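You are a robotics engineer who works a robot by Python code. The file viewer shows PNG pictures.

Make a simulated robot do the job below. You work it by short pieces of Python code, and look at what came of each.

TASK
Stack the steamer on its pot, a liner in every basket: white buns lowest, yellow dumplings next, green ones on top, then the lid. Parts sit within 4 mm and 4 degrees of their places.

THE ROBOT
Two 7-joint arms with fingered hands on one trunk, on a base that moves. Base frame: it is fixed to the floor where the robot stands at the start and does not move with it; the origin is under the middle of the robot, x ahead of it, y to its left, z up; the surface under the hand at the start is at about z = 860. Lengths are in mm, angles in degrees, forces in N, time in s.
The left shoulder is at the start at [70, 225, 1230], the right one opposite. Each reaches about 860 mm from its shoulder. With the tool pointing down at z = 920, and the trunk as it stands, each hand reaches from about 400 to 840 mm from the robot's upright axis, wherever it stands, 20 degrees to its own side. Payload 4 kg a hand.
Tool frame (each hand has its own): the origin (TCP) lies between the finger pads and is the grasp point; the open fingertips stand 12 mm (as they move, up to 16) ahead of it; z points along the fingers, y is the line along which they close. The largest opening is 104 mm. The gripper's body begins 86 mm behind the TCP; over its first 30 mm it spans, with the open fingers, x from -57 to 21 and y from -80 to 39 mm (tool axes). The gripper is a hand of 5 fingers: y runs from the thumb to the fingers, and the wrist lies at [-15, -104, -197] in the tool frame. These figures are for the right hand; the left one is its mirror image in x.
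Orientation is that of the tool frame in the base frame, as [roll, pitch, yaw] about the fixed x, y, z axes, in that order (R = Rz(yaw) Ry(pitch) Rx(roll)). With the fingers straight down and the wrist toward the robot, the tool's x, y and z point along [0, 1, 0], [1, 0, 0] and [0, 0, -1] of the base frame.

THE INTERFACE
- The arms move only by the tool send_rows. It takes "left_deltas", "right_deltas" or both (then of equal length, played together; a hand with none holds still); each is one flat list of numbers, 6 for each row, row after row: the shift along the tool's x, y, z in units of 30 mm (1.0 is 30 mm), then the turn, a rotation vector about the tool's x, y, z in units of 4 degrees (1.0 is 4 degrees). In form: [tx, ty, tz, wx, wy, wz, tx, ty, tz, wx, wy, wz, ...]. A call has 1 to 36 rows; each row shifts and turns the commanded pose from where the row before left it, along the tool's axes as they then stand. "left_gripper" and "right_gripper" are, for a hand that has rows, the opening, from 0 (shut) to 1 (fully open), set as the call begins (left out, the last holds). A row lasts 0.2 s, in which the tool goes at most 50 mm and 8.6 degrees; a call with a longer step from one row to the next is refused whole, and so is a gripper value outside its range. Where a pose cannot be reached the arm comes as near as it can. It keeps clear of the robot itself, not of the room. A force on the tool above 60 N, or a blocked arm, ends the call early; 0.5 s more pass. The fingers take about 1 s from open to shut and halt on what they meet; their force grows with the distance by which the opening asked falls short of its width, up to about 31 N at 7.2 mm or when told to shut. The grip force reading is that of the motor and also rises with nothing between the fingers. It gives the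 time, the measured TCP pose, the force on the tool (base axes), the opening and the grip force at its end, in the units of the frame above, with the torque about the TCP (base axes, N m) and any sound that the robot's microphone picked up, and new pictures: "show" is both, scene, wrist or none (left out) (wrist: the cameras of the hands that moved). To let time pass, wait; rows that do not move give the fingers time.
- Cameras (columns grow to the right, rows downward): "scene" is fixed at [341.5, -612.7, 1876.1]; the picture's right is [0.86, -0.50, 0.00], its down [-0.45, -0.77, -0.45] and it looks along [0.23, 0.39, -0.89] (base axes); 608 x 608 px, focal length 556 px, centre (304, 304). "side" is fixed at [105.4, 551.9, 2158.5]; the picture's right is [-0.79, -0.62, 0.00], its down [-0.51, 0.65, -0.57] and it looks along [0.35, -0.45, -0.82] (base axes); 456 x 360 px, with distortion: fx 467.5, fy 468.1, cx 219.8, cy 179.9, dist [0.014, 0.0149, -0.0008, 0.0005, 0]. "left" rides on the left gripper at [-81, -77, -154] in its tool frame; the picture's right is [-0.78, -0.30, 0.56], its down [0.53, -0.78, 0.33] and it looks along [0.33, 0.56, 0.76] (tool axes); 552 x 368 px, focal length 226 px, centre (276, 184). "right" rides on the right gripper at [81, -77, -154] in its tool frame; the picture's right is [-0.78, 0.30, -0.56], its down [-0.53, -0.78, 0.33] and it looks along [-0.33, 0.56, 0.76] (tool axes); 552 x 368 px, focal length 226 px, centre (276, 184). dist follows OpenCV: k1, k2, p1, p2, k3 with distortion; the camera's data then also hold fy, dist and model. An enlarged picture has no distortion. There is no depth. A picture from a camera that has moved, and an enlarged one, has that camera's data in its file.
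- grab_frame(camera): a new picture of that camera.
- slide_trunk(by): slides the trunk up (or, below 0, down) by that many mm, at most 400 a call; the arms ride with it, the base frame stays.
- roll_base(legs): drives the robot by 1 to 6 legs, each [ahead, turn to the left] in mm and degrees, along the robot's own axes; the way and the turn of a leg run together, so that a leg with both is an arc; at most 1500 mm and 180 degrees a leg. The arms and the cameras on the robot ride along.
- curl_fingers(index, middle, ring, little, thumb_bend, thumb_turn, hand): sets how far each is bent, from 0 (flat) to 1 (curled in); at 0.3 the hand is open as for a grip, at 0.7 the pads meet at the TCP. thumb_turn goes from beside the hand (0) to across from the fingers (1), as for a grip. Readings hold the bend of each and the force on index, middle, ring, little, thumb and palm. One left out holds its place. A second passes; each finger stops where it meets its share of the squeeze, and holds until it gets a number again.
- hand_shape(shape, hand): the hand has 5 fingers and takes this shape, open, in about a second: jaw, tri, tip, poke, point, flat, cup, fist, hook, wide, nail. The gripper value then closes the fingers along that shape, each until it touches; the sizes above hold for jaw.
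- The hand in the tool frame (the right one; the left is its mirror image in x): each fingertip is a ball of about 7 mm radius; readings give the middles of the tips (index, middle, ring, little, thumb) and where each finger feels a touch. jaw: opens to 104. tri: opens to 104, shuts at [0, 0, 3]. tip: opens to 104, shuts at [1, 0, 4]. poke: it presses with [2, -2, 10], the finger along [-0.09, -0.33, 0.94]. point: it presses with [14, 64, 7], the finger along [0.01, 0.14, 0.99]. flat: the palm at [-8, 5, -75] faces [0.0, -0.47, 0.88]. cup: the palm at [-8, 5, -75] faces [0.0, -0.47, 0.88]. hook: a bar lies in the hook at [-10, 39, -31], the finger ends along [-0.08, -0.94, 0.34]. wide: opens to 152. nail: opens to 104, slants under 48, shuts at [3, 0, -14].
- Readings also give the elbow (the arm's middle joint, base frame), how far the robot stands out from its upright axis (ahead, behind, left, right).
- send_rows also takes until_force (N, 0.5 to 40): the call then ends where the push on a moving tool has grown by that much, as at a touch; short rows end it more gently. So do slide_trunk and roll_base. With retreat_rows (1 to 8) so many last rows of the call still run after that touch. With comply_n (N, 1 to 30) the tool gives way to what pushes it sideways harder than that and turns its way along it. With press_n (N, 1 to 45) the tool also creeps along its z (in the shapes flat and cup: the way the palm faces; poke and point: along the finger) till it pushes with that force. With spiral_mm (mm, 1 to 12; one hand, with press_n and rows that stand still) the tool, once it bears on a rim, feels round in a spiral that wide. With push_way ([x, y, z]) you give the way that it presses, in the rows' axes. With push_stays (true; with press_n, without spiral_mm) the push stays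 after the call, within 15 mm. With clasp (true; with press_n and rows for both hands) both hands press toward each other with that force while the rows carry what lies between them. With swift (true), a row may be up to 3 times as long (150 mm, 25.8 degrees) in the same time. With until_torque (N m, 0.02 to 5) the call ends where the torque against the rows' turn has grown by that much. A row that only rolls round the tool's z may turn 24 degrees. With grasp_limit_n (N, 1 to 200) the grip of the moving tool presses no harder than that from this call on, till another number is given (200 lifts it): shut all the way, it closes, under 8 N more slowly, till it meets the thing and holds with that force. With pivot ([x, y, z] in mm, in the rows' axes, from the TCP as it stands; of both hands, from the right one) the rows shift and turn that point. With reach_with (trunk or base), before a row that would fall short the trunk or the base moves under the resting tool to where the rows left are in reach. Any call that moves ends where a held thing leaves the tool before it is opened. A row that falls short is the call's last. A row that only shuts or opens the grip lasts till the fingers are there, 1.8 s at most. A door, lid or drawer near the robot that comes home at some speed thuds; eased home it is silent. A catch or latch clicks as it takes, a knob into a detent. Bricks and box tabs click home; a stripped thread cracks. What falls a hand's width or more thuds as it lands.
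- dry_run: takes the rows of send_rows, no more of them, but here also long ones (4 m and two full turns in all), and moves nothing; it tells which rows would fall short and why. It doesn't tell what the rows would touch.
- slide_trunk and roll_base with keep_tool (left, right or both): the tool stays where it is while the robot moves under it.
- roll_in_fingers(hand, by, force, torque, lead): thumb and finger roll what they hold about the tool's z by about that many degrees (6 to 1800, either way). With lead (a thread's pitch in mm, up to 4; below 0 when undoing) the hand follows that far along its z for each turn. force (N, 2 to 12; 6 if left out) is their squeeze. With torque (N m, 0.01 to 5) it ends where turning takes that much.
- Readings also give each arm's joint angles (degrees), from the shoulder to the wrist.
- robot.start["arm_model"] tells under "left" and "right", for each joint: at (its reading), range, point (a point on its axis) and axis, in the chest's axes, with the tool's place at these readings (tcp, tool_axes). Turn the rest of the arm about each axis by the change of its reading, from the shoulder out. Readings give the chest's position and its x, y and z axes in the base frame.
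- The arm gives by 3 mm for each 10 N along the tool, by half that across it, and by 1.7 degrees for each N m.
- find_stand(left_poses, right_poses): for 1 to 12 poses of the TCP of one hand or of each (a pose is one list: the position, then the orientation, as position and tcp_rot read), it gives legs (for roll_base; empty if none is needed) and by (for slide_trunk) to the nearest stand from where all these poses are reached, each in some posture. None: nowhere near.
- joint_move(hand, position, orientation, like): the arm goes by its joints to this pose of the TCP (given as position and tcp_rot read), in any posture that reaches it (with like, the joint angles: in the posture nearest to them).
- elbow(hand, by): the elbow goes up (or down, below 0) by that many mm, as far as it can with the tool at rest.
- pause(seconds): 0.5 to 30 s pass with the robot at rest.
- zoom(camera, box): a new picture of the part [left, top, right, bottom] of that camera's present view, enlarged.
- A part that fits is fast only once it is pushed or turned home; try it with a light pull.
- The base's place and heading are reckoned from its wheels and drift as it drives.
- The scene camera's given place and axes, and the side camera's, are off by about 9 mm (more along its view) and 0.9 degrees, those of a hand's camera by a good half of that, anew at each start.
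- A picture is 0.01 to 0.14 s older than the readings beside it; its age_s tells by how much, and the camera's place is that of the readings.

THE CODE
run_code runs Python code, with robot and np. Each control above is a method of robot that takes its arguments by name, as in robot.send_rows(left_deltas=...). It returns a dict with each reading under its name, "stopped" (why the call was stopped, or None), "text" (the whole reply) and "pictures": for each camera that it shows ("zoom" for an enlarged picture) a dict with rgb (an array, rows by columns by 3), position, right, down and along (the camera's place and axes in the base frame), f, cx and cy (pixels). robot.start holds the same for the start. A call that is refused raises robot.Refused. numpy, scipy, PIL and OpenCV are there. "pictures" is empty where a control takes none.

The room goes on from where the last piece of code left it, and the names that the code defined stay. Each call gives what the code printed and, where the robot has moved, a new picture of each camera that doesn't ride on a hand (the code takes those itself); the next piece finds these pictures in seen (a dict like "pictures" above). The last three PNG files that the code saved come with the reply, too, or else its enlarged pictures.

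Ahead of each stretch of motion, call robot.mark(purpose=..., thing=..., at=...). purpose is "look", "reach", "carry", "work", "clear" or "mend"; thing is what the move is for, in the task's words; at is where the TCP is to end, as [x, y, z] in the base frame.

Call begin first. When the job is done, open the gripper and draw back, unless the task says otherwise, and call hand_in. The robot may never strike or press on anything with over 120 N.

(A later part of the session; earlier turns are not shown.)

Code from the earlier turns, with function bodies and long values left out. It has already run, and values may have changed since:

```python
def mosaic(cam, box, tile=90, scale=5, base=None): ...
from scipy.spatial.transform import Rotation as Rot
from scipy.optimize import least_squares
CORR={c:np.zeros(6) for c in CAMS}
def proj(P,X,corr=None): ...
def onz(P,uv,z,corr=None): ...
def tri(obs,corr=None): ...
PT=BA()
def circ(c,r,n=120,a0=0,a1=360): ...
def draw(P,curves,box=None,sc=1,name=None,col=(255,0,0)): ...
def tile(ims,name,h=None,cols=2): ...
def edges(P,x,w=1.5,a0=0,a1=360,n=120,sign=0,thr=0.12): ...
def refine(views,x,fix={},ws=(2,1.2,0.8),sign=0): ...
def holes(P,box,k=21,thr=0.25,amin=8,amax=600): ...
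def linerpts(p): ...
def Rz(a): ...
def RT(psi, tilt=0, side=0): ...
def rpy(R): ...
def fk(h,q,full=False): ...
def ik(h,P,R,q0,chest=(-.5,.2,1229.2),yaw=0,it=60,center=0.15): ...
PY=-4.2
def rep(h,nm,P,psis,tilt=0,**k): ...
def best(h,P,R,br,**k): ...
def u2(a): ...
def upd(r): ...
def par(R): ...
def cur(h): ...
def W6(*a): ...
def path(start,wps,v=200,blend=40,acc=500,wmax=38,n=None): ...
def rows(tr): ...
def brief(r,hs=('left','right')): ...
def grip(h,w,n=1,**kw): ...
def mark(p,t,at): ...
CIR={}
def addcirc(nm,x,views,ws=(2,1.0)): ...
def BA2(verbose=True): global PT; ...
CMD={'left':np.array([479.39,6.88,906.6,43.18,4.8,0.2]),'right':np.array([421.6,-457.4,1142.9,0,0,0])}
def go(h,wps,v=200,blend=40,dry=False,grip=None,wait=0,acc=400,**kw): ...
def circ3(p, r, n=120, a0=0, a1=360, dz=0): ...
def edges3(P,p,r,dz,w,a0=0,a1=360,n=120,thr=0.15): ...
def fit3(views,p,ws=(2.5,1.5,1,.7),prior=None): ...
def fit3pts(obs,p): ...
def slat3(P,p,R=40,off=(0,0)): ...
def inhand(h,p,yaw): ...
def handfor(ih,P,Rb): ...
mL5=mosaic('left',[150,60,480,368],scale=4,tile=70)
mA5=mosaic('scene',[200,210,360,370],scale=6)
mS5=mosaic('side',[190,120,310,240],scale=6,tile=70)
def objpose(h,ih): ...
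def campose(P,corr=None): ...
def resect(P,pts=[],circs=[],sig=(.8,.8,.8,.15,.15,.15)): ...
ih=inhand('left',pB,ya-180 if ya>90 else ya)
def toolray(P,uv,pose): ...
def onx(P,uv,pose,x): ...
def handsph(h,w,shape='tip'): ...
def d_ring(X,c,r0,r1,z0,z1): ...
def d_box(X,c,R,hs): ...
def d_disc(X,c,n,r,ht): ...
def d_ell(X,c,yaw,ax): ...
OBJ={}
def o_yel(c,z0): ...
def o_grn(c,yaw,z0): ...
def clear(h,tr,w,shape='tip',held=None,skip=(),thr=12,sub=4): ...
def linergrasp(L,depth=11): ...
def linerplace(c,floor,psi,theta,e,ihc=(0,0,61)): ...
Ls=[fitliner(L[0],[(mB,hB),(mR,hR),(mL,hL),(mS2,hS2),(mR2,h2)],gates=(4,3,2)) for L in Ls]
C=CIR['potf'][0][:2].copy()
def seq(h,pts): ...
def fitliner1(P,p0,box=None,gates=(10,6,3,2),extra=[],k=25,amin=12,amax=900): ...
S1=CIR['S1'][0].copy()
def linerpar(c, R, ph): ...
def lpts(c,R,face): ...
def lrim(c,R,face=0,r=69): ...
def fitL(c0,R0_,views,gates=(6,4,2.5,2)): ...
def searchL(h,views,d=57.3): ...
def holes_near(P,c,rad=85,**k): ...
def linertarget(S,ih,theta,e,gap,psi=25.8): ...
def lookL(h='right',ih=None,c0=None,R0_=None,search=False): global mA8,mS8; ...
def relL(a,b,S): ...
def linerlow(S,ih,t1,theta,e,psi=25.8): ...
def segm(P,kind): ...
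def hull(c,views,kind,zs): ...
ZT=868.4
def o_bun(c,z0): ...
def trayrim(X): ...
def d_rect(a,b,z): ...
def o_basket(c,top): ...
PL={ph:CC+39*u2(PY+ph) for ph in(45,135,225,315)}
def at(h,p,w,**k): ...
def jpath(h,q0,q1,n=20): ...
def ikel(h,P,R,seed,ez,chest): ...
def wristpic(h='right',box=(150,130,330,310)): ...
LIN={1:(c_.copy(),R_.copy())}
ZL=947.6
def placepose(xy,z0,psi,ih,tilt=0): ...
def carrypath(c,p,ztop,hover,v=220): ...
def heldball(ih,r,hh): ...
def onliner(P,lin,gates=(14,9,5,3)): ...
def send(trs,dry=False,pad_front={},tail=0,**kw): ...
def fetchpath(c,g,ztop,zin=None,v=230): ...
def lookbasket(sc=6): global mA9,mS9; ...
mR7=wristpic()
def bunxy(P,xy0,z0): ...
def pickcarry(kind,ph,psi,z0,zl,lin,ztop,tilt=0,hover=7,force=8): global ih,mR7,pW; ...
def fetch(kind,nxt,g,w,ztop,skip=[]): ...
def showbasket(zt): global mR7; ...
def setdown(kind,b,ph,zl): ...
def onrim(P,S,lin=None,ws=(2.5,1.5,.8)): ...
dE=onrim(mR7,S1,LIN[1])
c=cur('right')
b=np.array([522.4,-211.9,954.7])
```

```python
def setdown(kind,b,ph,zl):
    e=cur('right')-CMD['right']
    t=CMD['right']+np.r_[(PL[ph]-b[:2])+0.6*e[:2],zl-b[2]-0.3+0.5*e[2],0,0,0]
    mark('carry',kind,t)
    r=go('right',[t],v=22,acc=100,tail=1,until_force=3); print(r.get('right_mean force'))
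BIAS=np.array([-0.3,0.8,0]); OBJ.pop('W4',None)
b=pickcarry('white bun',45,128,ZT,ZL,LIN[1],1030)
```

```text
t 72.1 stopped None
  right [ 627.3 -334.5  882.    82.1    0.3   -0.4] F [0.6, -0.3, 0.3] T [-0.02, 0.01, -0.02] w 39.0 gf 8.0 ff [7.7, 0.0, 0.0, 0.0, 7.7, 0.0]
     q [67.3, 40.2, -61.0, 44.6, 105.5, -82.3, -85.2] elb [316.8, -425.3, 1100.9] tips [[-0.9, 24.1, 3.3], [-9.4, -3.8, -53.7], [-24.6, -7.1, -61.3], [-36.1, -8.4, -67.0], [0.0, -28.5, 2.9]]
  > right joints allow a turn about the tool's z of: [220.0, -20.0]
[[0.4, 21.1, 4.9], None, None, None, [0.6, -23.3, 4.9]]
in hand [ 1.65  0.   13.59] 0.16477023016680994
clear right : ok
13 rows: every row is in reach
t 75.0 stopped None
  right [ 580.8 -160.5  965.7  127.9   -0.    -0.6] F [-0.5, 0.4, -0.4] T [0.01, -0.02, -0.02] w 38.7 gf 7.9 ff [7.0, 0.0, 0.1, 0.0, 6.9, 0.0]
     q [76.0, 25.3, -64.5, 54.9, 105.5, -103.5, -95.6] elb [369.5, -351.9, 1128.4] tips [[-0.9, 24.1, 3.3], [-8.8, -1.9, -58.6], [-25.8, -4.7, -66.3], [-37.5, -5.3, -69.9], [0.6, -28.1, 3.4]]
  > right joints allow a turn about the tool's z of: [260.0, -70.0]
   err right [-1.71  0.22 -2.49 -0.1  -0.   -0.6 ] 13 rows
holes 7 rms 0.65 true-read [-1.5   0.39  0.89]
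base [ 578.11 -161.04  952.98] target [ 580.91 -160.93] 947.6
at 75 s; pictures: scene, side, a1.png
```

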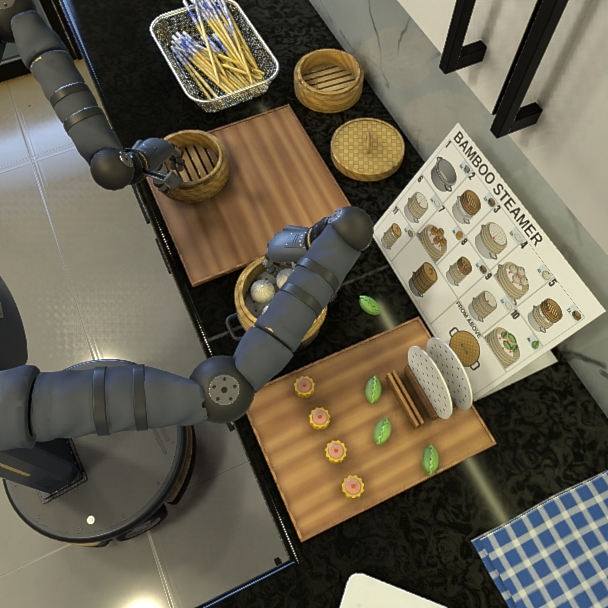

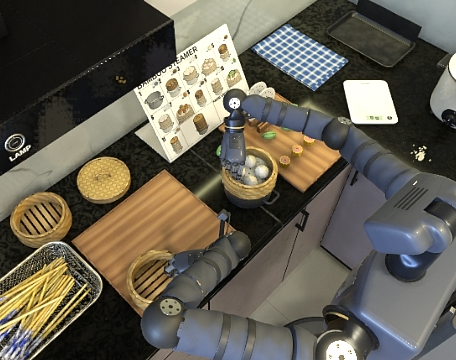

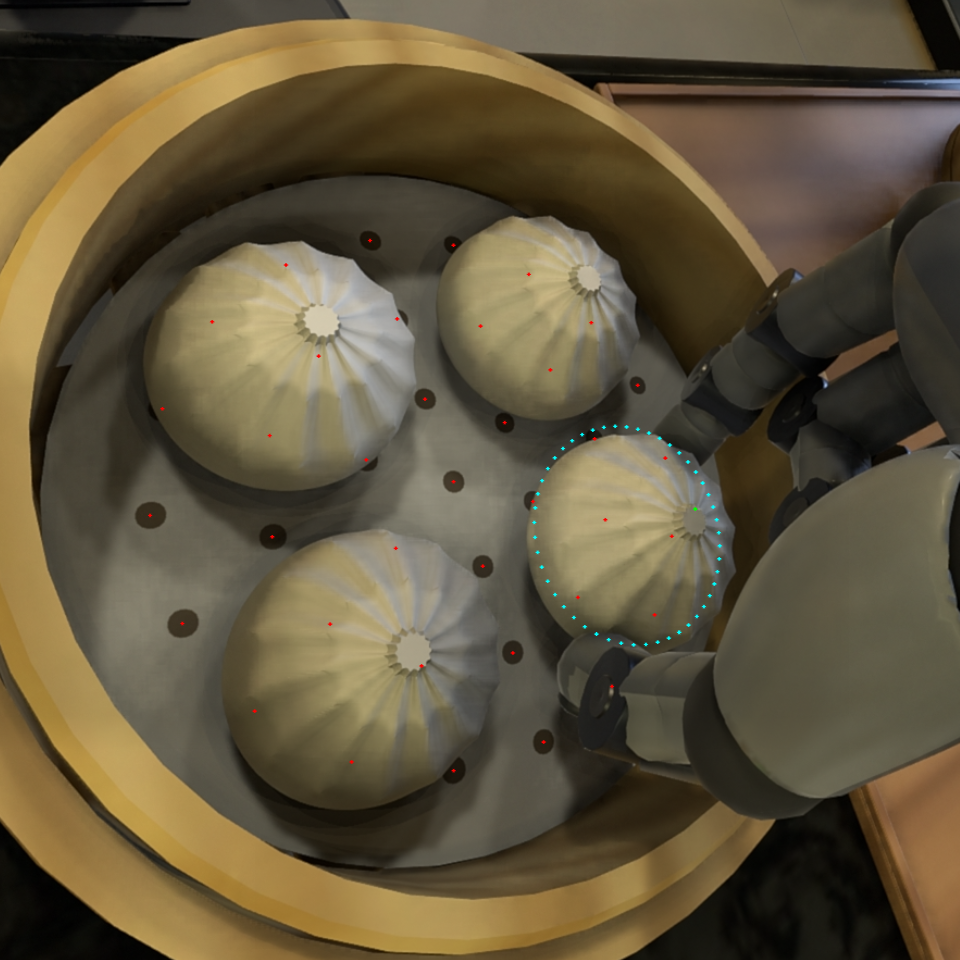

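```python
b=b+np.r_[-1.3*u2(128),0]
setdown('white bun',b,45,ZL); OBJ['p45']=o_bun(PL[45],ZL)
gL=linergrasp(Ls[1][0])+np.r_[1.0*u2(-5.7),0,0,0,0]
c=CMD['right']
tr_=path(c,[np.r_[c[:2],1025,c[3:]],np.r_[c[:2]+[15,-40],1085,c[3]-25,0,0],gL+[-10,15,85,8,0,0],gL+[0,0,40,0,0,0]],v=[140,220,220,120],blend=[20,40,30,0],acc=420)
clear('right',tr_,53,thr=15,skip=['table'])
gB2=W6(CIR['B2'][0][:2]-76.5*u2(43),905,43,9)
tl_=path(CMD['left'],[gB2],v=60,acc=200); print(CMD['left'],cur('left'),gB2)
d=send({'right':tr_,'left':tl_},dry=True,pad_front={'left':len(tr_)-len(tl_)-1})
if 'every row' in d['text']:
    mark('clear','white bun',tr_[3]); grip('right',53)
    mark('reach','second basket',gB2)
    r=send({'right':tr_,'left':tl_},pad_front={'left':len(tr_)-len(tl_)-1})
    showbasket(ZL+31)
```

```text
t 75.9 stopped None
  right [ 583.6 -160.   960.5  127.9   -0.    -0.6] F [0.0, -0.5, 1.0] T [0.05, 0.01, 0.02] w 38.7 gf 7.9 ff [7.3, 0.0, 0.0, 0.1, 7.2, 0.0]
     q [75.7, 24.8, -64.6, 53.8, 105.1, -103.2, -96.5] elb [371.0, -346.7, 1127.0] tips [[-0.9, 24.1, 3.3], [-8.8, -1.9, -58.6], [-25.8, -4.7, -66.3], [-37.5, -5.3, -69.9], [0.6, -28.1, 3.4]]
  > right joints allow a turn about the tool's z of: [260.0, -70.0]
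   err right [ 0.11 -0.54 -0.76 -0.1  -0.   -0.6 ] 4 rows
None
clear right : S1~index 3.8@0.0/21; p135~index 12.1@0.0/21; p315~thumb 10.9@0.0/21; p45~index 3.4@0.0/21
[495.93 190.77 939.    43.     9.     0.  ] [494.6  191.4  938.2   42.92   9.4   -0.1 ] [497.06 192.25 905.    43.     9.     0.  ]
21 rows: every row is in reach
t 77.4 stopped None
  right [ 583.8 -160.   960.3  127.9   -0.    -0.6] F [-0.7, -1.0, -0.5] T [0.01, 0.0, -0.03] w 53.4 gf 0.1 ff [0.0, 0.0, 0.0, 0.0, 0.0, 0.0]
     q [75.7, 24.7, -64.6, 53.8, 105.1, -103.2, -96.5] elb [371.0, -346.7, 1127.0] tips [[0.5, 33.2, 3.7], [-9.4, -3.9, -47.9], [-25.4, -6.7, -56.2], [-37.4, -7.6, -64.5], [-0.2, -35.2, 2.9]]
  > right joints allow a turn about the tool's z of: [260.0, -70.0]
t 82.1 stopped None
  right [ 703.8  -457.8  1039.     -5.89   -1.2     0.3 ] F [-0.7, 1.4, -0.4] T [-0.02, -0.02, 0.01] w 53.2 gf 0.1 ff [0.1, 0.1, 0.0, 0.0, 0.1, 0.0]
     q [84.0, 49.4, -68.0, 55.3, 70.9, -66.8, 10.3] elb [300.8, -461.5, 1176.1] tips [[0.5, 33.2, 3.7], [-9.2, -4.3, -47.1], [-25.0, -7.4, -56.5], [-36.1, -8.2, -62.0], [-0.2, -35.2, 2.9]]
  left [495.8  192.6  905.    42.92   9.2   -0.1 ] F [0.7, 0.1, -0.5] T [0.02, -0.04, 0.0] w 42.5 gf 0.2 ff [0.0, 0.0, 0.1, 0.0, 0.0, 0.0]
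     q [100.9, 30.6, -124.9, 120.1, -129.8, 93.9, -40.6] elb [359.2, 379.0, 1238.6] tips [[-7.4, 27.9, 4.4], [9.4, 28.2, 3.8], [24.9, -6.2, -56.4], [36.0, -9.1, -61.9], [0.2, -28.7, 3.4]]
  > left joints allow a turn about the tool's z of: [90.0, -250.0]
  > right joints allow a turn about the tool's z of: [80.0, -40.0]
   err right [ 0.15  0.22 -0.   -0.16  0.22  0.3 ] 21 rows
   err left [-1.26  0.35  0.   -0.08  0.2  -0.1 ] 21 rows
at 82 s; pictures: scene, side, a2.png
```

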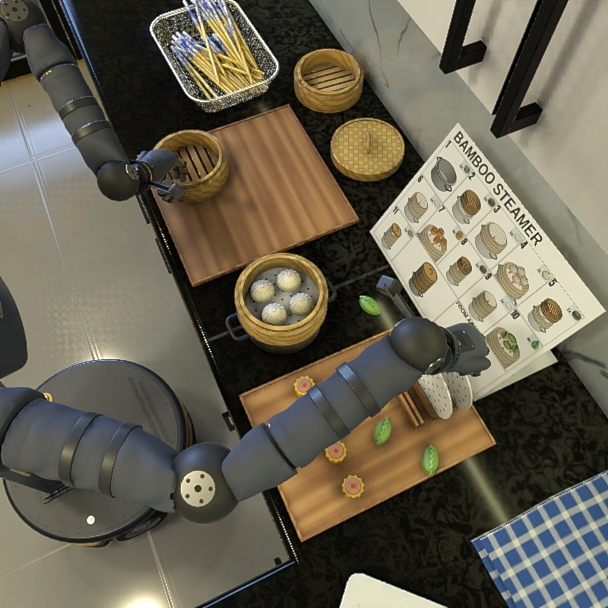

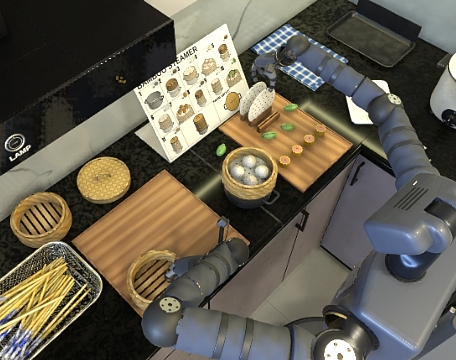

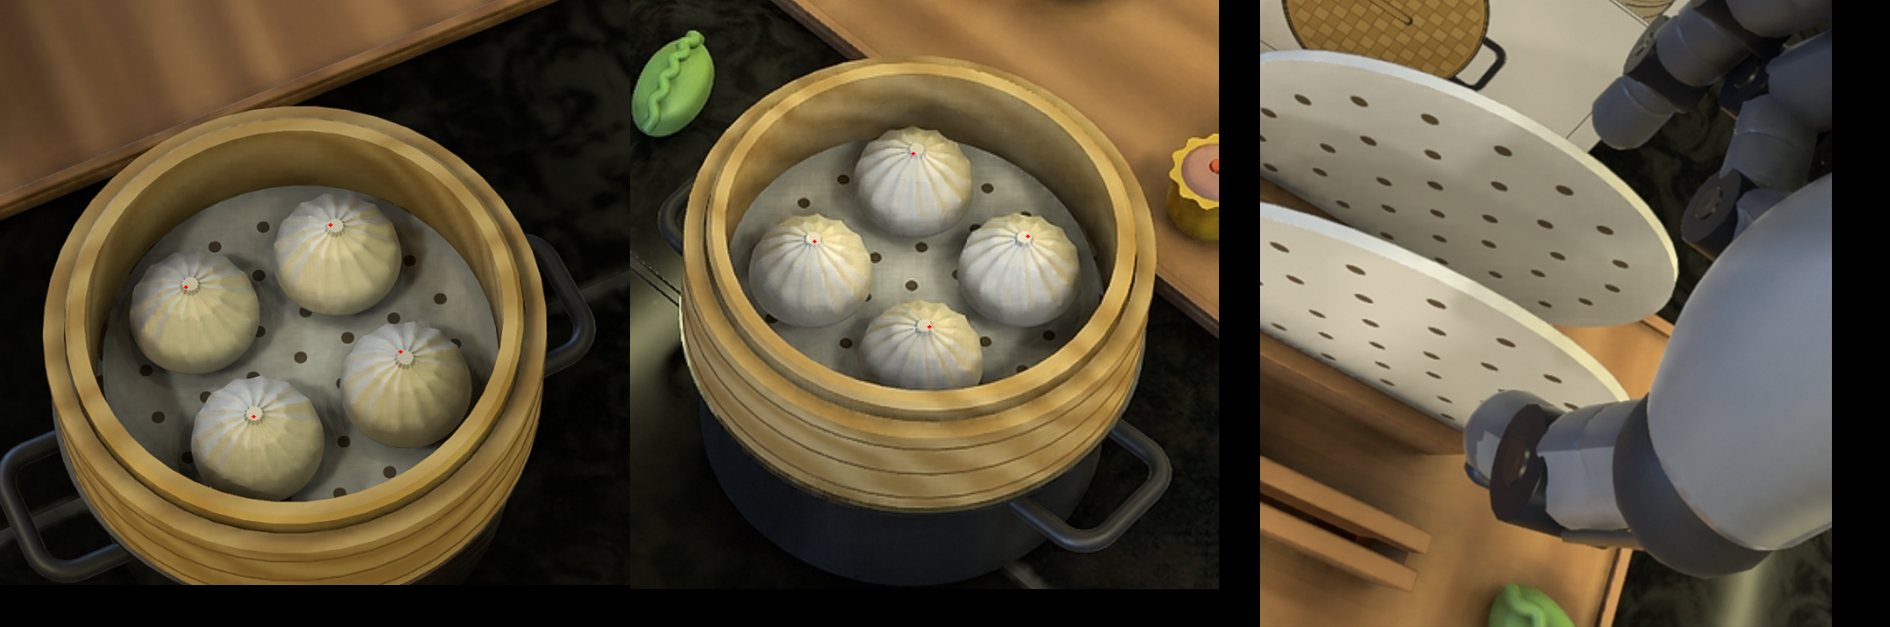

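```python
print('bun3',tri([(mA9,(100+254/.9,200+413/.9)),(mS9,(100+(1024-630)/.95,180+236/.95))]),PL[225])
print('bun4',tri([(mA9,(100+335/.9,200+226/.9)),(mS9,(100+(812-630)/.95,180+238/.95))]),PL[45])
S1n=refine([mA9,mS9],S1,ws=(1,.7)); print(S1n)
r=grip('left',0,n=4,grasp_limit_n=200); print(r.get('left_touch'))
```

```text
bun3 [ 522.75 -210.86  978.97] [ 521.86 -211.9 ]
bun4 [ 582.45 -161.79  978.25] [ 580.91 -160.93]
(array([ 552.07, -186.61,  984.71,   71.23]), np.float64(0.08), [119, 120])
t 84.6 stopped None
  left [495.4  192.9  904.8   42.92   9.2   -0.1 ] F [-0.7, -0.6, 0.4] T [-0.04, 0.08, -0.01] w 4.6 gf 31.1 ff [15.6, 14.9, 0.0, 0.0, 30.5, 0.0]
     q [100.9, 30.7, -124.9, 120.2, -129.8, 93.9, -40.7] elb [357.8, 380.6, 1240.7] tips [[-8.2, 8.2, 4.5], [9.3, 9.1, 2.9], [25.1, -7.3, -62.4], [36.1, -6.9, -68.5], [-0.4, -12.5, 3.5]]
  > left joints allow a turn about the tool's z of: [90.0, -250.0]
[[-8.0, 3.7, 2.9], [8.9, 4.7, 3.2], None, None, [-0.4, -9.2, 2.1]]
at 85 s; pictures: scene, side
```

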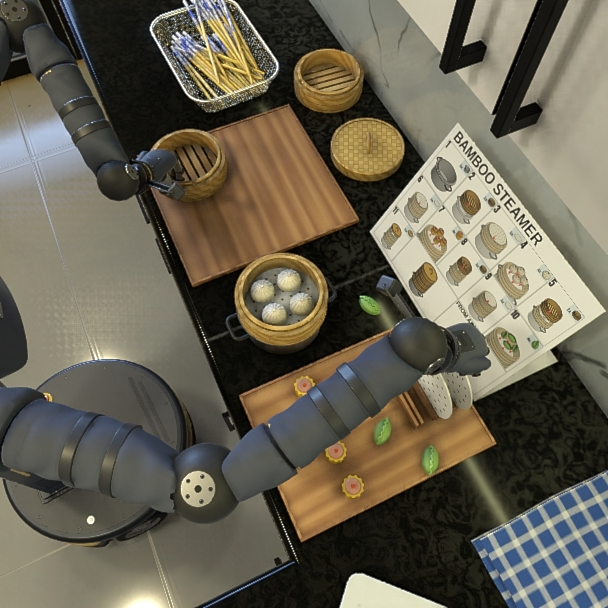

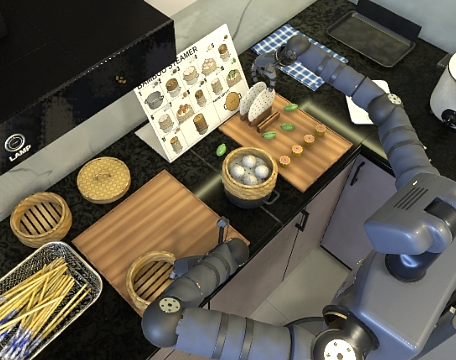

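```python
S1=S1n[0].copy(); OBJ['S1']=o_basket(S1,S1[2]); OBJ.pop('B2',None)
def sagged(ih,a):
    R=Rot.from_euler('x',a,degrees=True).as_matrix(); p=np.array([0,-3,3.]); return p+R@(ih[0]-p),R@ih[1]
ih0=inhand('left',np.r_[CIR['B2'][0][:3],0,0],84.0); ihB=sagged(ih0,4.5); print(ih0[0],ihB[0])
plB=handfor(ihB,[*S1[:2],S1[2]+46],Rz(PY)); print(plB)
def heldbasket(ih):
    pts=np.vstack([circ([0,0,-52],84,36),circ([0,0,-10],84,36)]); return np.c_[ih[0]+pts@ih[1].T,np.full(72,2)]
c=CMD['left']
tr=path(c,[np.r_[c[:2],950,c[3],plB[4],0],np.r_[490,90,1060,20,plB[4],0],plB+[0,0,48,0,0,0],plB+[0,0,20,0,0,0]],v=[120,210,210,70],blend=[20,60,22,0],acc=350)
clear('left',tr,5,'tri',held=heldbasket(ihB),thr=30)
d=send({'left':np.vstack([tr,plB])},dry=True)
if 'every row' in d['text']:
    mark('carry','second basket',plB)
    r=send({'left':tr},tail=2)
    def lookheld(ih,box=(200,190,360,360)):
        global mA5,mS5,mL5
        mA5=mosaic('scene',list(box),scale=6); mS5=mosaic('side',[190,105,310,235],scale=6,tile=70); mL5=mosaic('left',[180,70,400,290],scale=4,tile=80)
        p=objpose('left',ih); print('pred',p)
        cv=[circ3(p,71.2),circ3(p,86,dz=-54)]
        tile([draw(mA5,cv),draw(mL5,cv)],'a1.png'); return p
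    p=lookheld(ihB)
```

```text
[-1.5  79.11 -5.11] [-1.5  79.49  1.35]
[ 498.56 -130.45 1013.2   -45.28   13.7    -0.1 ]
clear left : table~held -5.6@0.0/17; S1~held 13.2@17.0/17; chop~held 7.6@1.5/17
18 rows: every row is in reach
t 88.5 stopped None
  left [ 496.9  -127.7  1029.7   -45.52   13.4     0.51] F [0.3, 0.6, -0.9] T [0.08, 0.09, 0.01] w 3.8 gf 30.8 ff [15.8, 15.5, 0.0, 0.0, 31.3, 0.0]
     q [108.6, 13.1, -108.8, 107.8, -128.2, 43.3, -106.0] elb [382.4, 283.9, 1290.6] tips [[-9.6, 8.0, 4.8], [9.0, 8.7, 4.6], [25.0, -4.5, -67.3], [37.0, -4.8, -71.4], [-0.4, -12.5, 3.5]]
  > left joints allow a turn about the tool's z of: [20.0, -320.0]
   err left [-1.66  2.75 -3.5  -0.24 -0.3   0.62] 19 rows
pred [ 550.24 -184.14 1046.79    0.63   -0.22]
at 89 s; pictures: scene, side, a1.png
```

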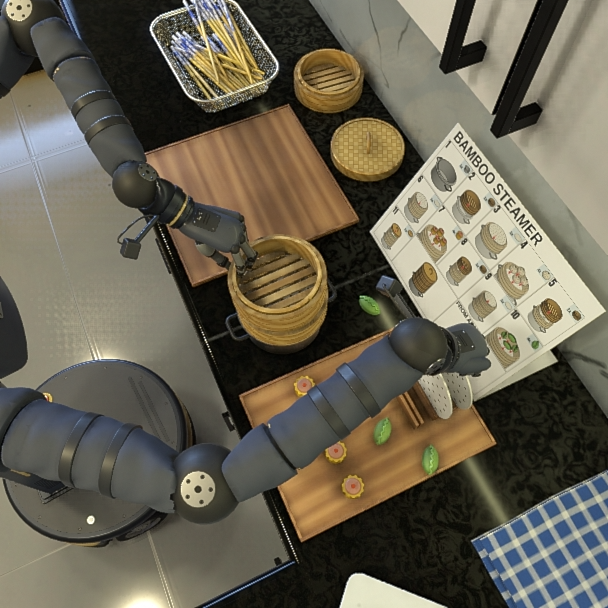

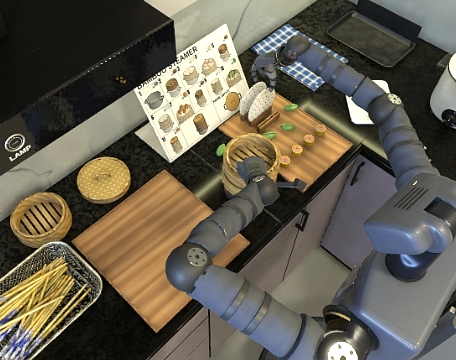

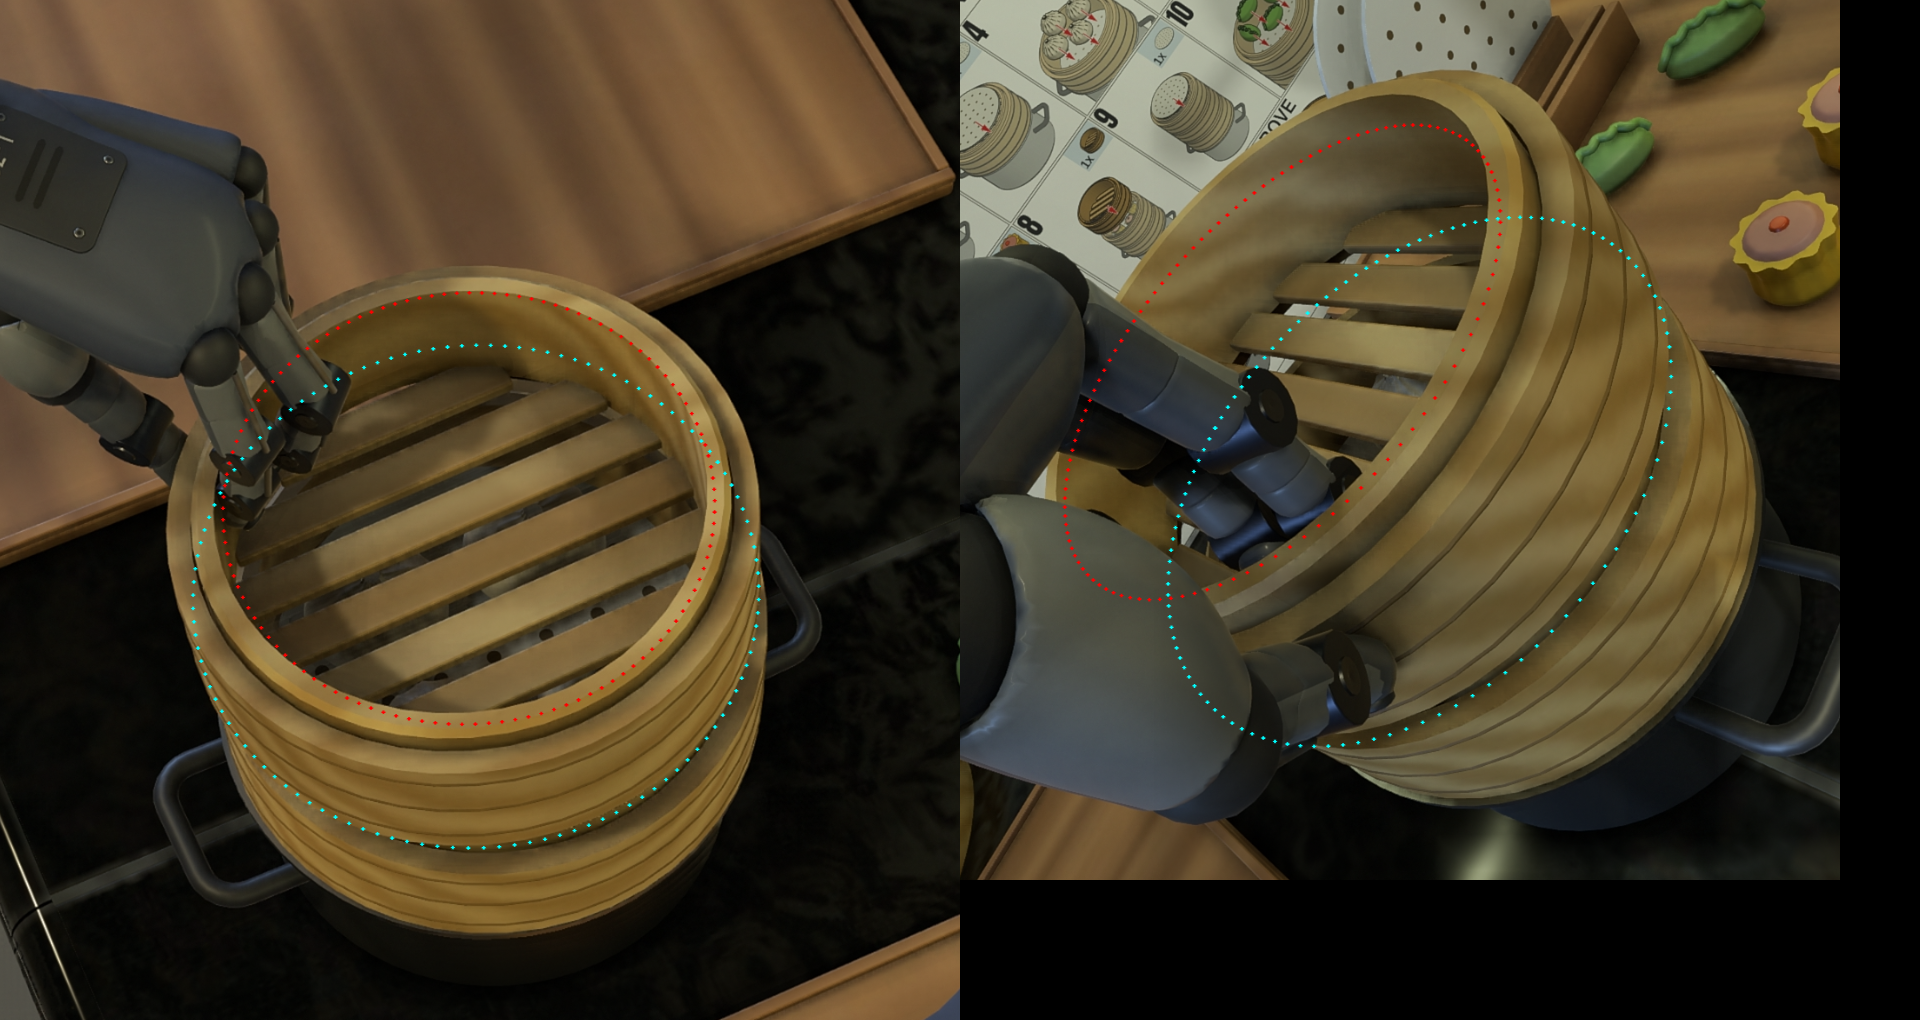

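```python
p=fit3pts([(mL5,[(1430-960,94),(1487-960,200),(1440-960,370),(1340-960,497),(1240-960,570),(1200-960,240)],71.2,0),(mA5,[(470,290),(708,490),(460,713),(215,520),(640,650),(290,660)],71.2,0)],p)
pB=fit3([(mL5,71.2,0,-240,20),(mA5,71.2,0,-180,100),(mS5,71.2,0,-150,100)],p,ws=(2,1.3,1,.7))
pB=fit3([(mA5,71.2,0,-180,100),(mS5,71.2,0,-150,100)],pB,ws=(1,.7))
ya=slat3(mA5,pB,35,(15,5)); ya=ya-180 if ya>90 else ya; print(ya)
ihB=inhand('left',pB,ya); pl=handfor(ihB,[*((S1[:2]+C)/2),S1[2]+46],Rz(PY)); print(pl,cur('left'),CMD['left'])
cv=[circ3(pB,71.2),circ3(pB,86,dz=-54),circ(S1-[0,0,8,0],86)]
tile([draw(mA5,cv),draw(mS5,cv)],'a1.png')
```

```text
[ 547.91 -183.44 1049.97   -1.36    2.36] [ 2.75 -0.51  1.24  0.63 -0.43 -0.97  1.87  0.47 -0.66 -0.44  0.53  0.2 ]
fit3 [ 548.06 -183.59 1052.55   -2.64   -0.18] [72, 119, 117] rms 0.26
fit3 [ 547.92 -183.47 1052.03   -2.9    -0.96] [119, 117] rms 0.09
-4.5
[ 500.   -129.71 1012.09  -45.51   10.65    1.89] [ 496.9  -127.7  1029.7   -45.52   13.4     0.51] [ 498.56 -130.45 1033.2   -45.28   13.7    -0.1 ]
at 89 s; pictures: a1.png
```

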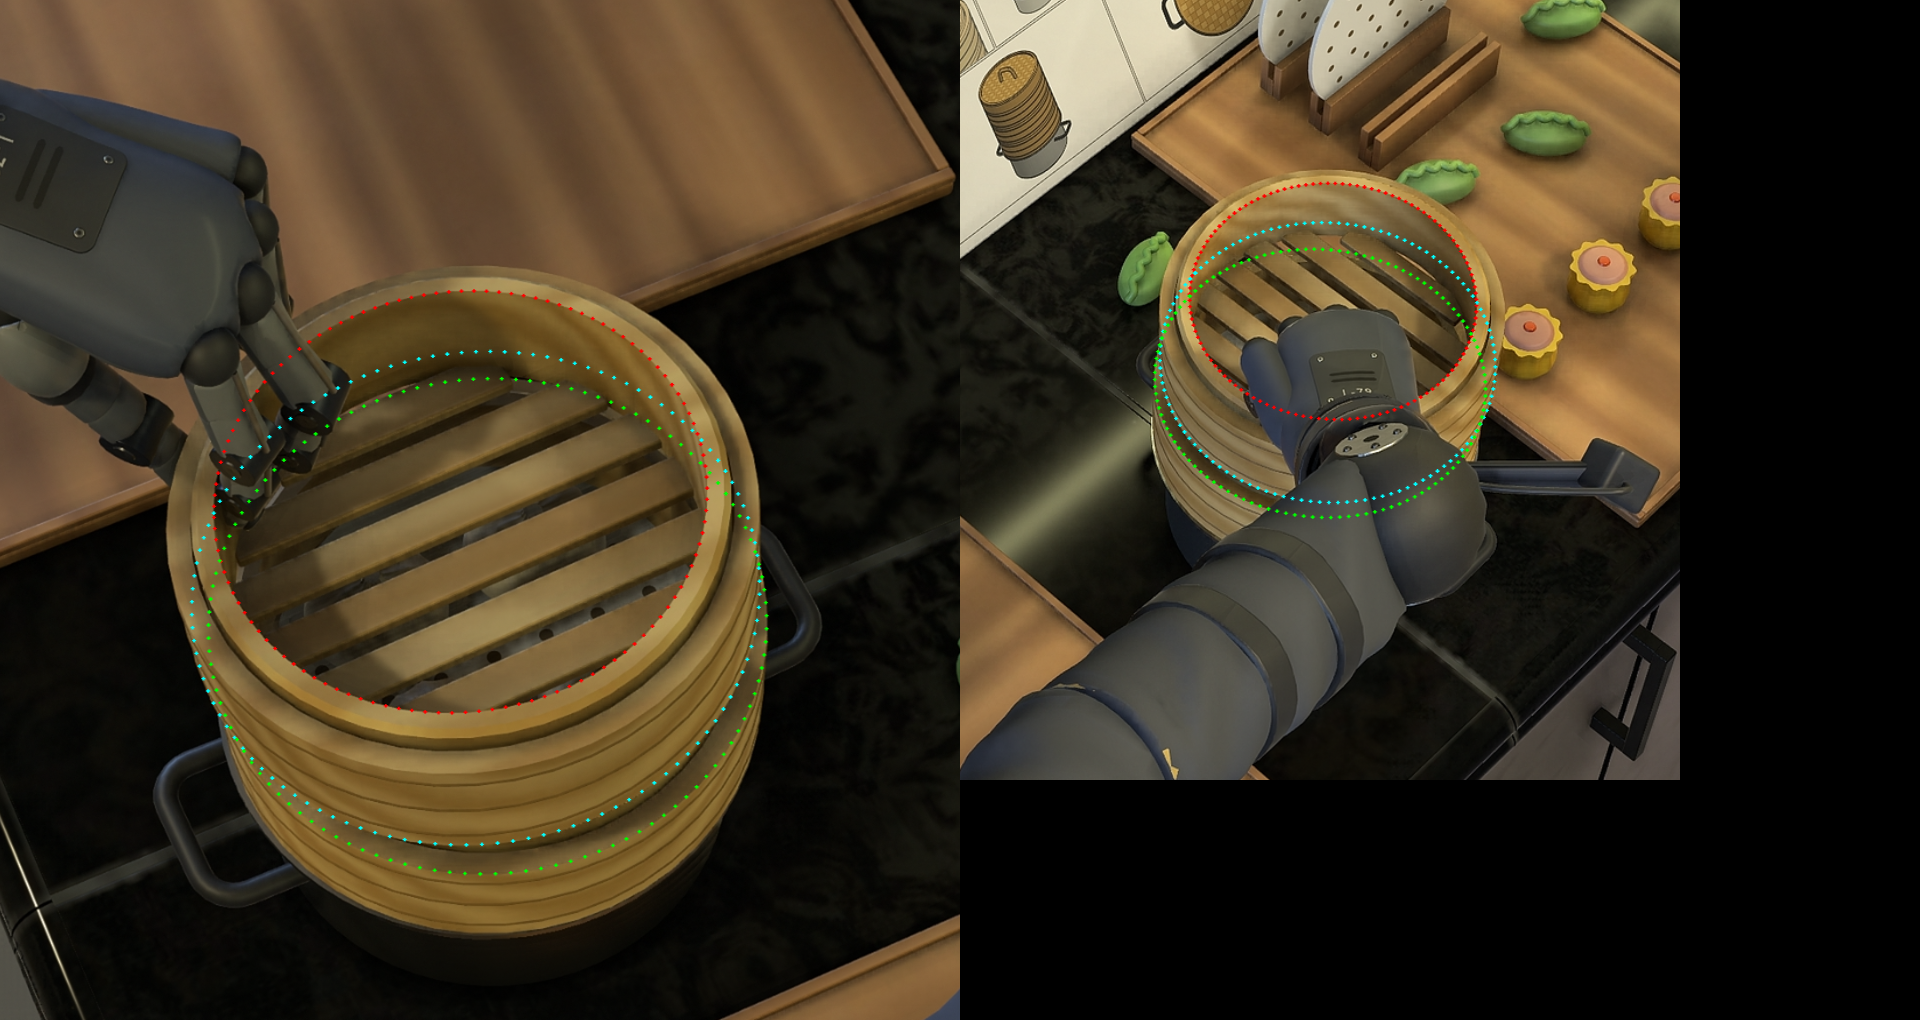

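```python
e=cur('left')-CMD['left']; t=pl-0.4*e; t[2]=pl[2]
mark('carry','second basket',t)
r=go('left',[t+[0,0,13,0,0,0],t+[0,0,-1.5,0,0,0]],v=[14,14],blend=2,until_force=4,tail=2)
print(r.get('left_mean force'))
p=lookheld(ihB); pB=fit3([(mA5,71.2,0,-180,100),(mS5,71.2,0,-150,100)],p,ws=(2.5,1.5,1,.7)); print(slat3(mA5,pB,35,(15,5)))
```

```text
t 91.6 stopped stopped in row 13 (left hand): the force on the tool changed by as much as was asked; the commanded pose now lies on the row's line, as far along as the tool got
  left [ 499.2  -130.4  1012.6   -45.65   10.89    1.83] F [0.2, 0.0, -0.6] T [0.06, 0.09, -0.04] w 3.8 gf 31.1 ff [13.6, 16.8, 0.0, 0.1, 30.4, 0.0]
     q [108.1, 10.8, -110.2, 105.6, -126.3, 44.0, -107.8] elb [384.5, 267.1, 1287.4] tips [[-8.1, 7.2, 4.2], [8.4, 8.8, 3.2], [25.0, -4.5, -67.3], [37.0, -4.8, -71.4], [-0.4, -12.5, 3.5]]
  > left joints allow a turn about the tool's z of: [20.0, -130.0]
  > stopped in row 13 (left hand): the force on the tool changed by as much as was asked; the commanded pose now lies on the row's line, as far along as the tool got
   err left [-1.46  0.41  2.01 -0.24  0.12  0.19] 14 rows
None
pred [ 550.67 -187.01 1031.55   -0.21   -0.13]
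fit3 [ 552.32 -184.12 1030.87   -0.03   -0.18] [120, 116] rms 0.08
177.25
at 92 s; pictures: scene, side, a1.png
```

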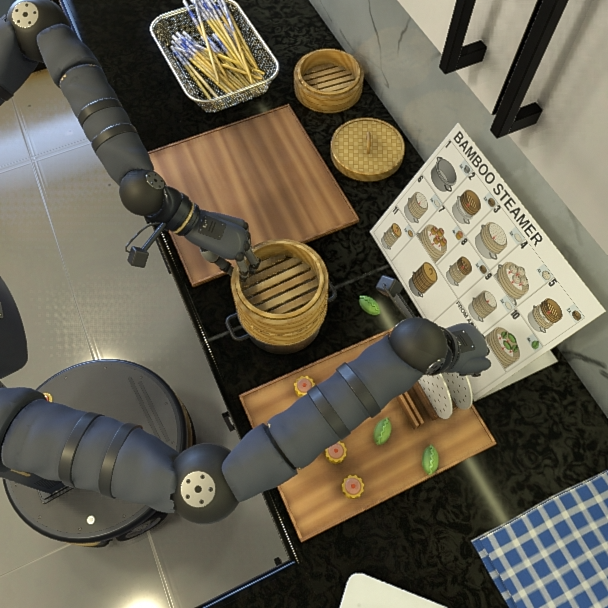

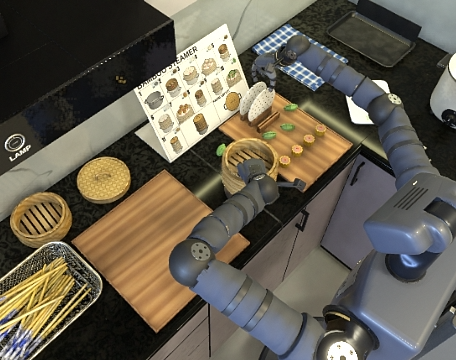

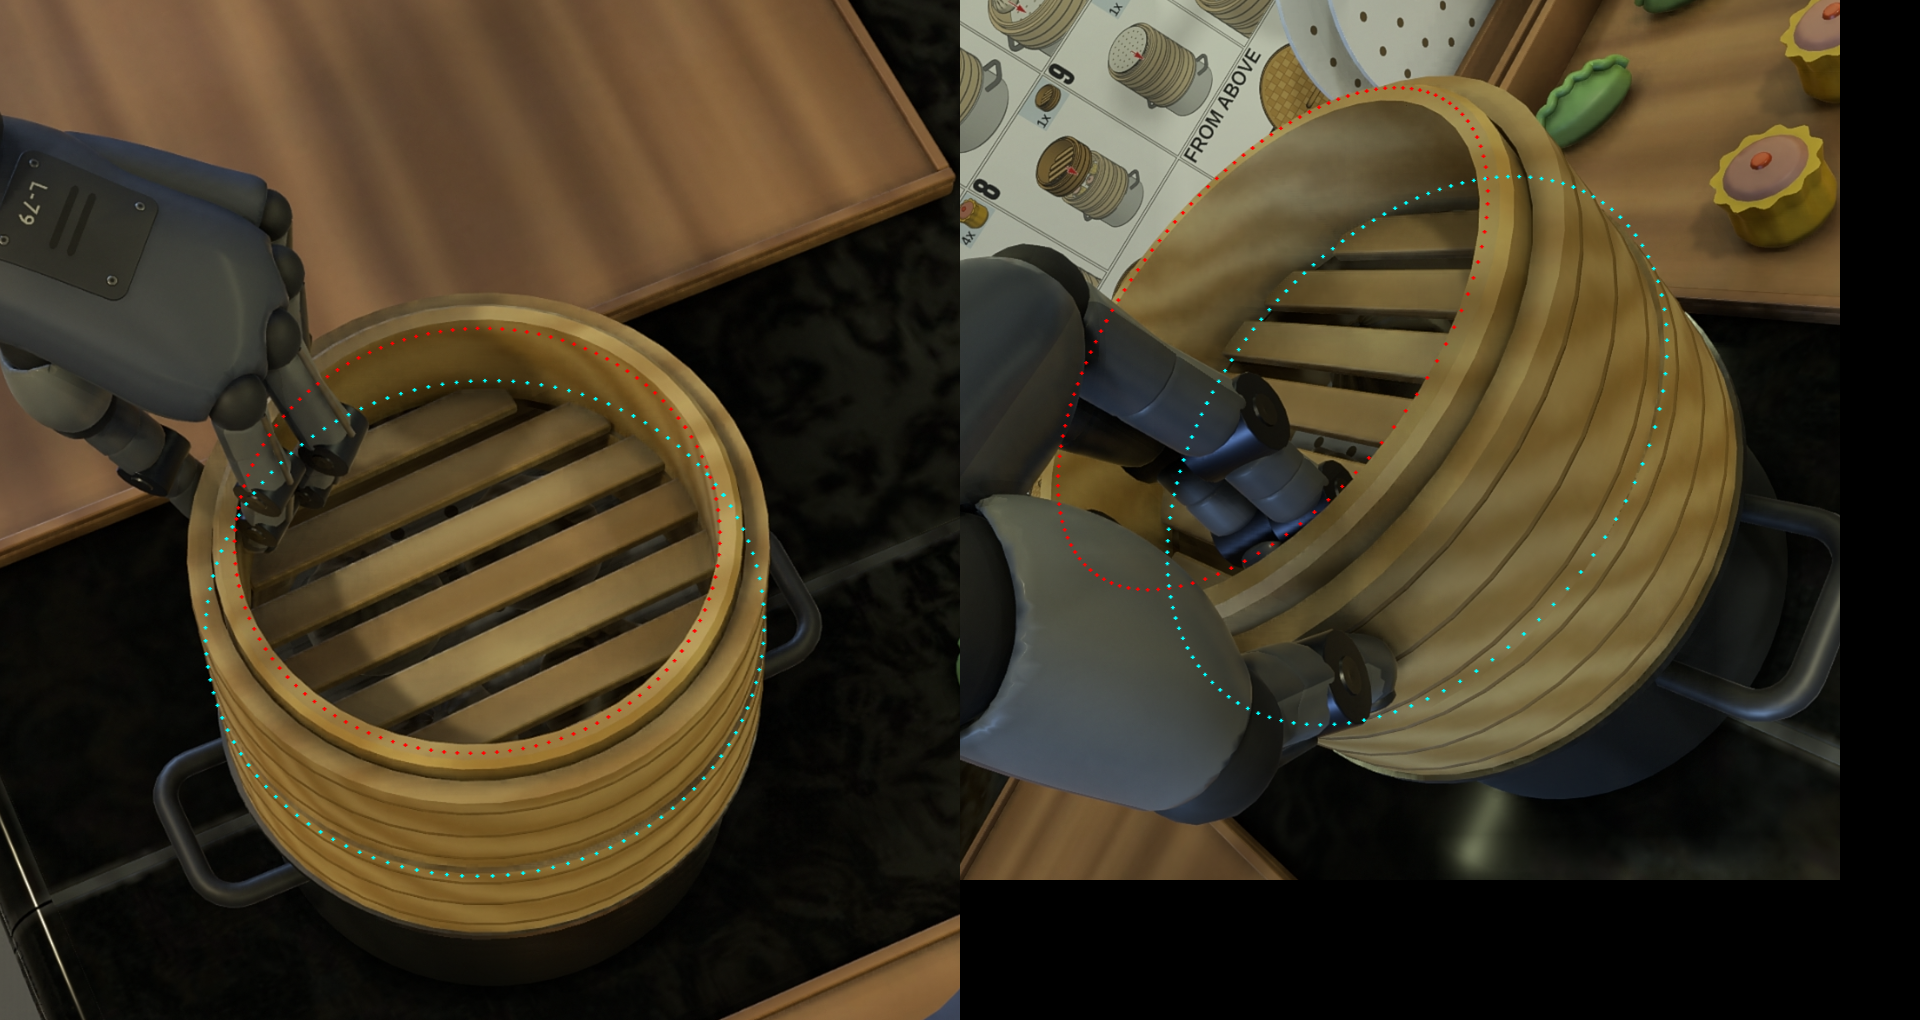

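```python
print(CMD['left'],cur('left'))
t=CMD['left']+[0.2,-0.6,0,-1.6,0,0]
mark('carry','second basket',t)
r=go('left',[t],v=12,acc=100,tail=1)
p=lookheld(ihB); pB=fit3([(mA5,71.2,0,-180,100),(mS5,71.2,0,-150,100)],pB,ws=(2.5,1.5,1,.7)); print(slat3(mA5,pB,35,(15,5)))
print(refine([(mA5,-170,-60)],np.r_[S1[:2],930.7,86],fix={2:930.7,3:85.9},ws=(1,.7)), 'ref', refine([(mA9,-170,-60)],np.r_[S1[:2],930.7,86],fix={2:930.7,3:85.9},ws=(1,.7)))
```

```text
[ 500.66 -130.81 1012.55  -45.41   10.77    1.64] [ 499.2  -130.4  1012.6   -45.65   10.89    1.83]
t 92.8 stopped None
  left [ 500.3  -131.1  1012.3   -47.28   10.79    2.04] F [0.1, 0.1, -1.3] T [0.08, 0.05, -0.02] w 3.8 gf 31.1 ff [14.1, 16.7, 0.0, 0.1, 31.1, 0.1]
     q [108.2, 10.9, -110.5, 105.0, -125.1, 42.3, -110.0] elb [380.9, 265.8, 1293.5] tips [[-8.1, 7.2, 4.2], [9.3, 9.1, 2.8], [25.0, -4.5, -67.3], [37.0, -4.8, -71.4], [-0.4, -12.5, 3.5]]
  > left joints allow a turn about the tool's z of: [20.0, -130.0]
   err left [-0.56  0.31 -0.25 -0.27  0.02  0.4 ] 6 rows
pred [ 550.15 -189.19 1031.1    -0.01   -0.2 ]
fit3 [ 553.58 -184.68 1030.81   -0.08   -0.17] [120, 117] rms 0.08
177.5
(array([ 552.21, -186.66,  930.7 ,   85.9 ]), np.float64(0.17), [118]) ref (array([ 551.99, -186.99,  930.7 ,   85.9 ]), np.float64(0.15), [117])
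at 93 s; pictures: scene, side, a1.png
```

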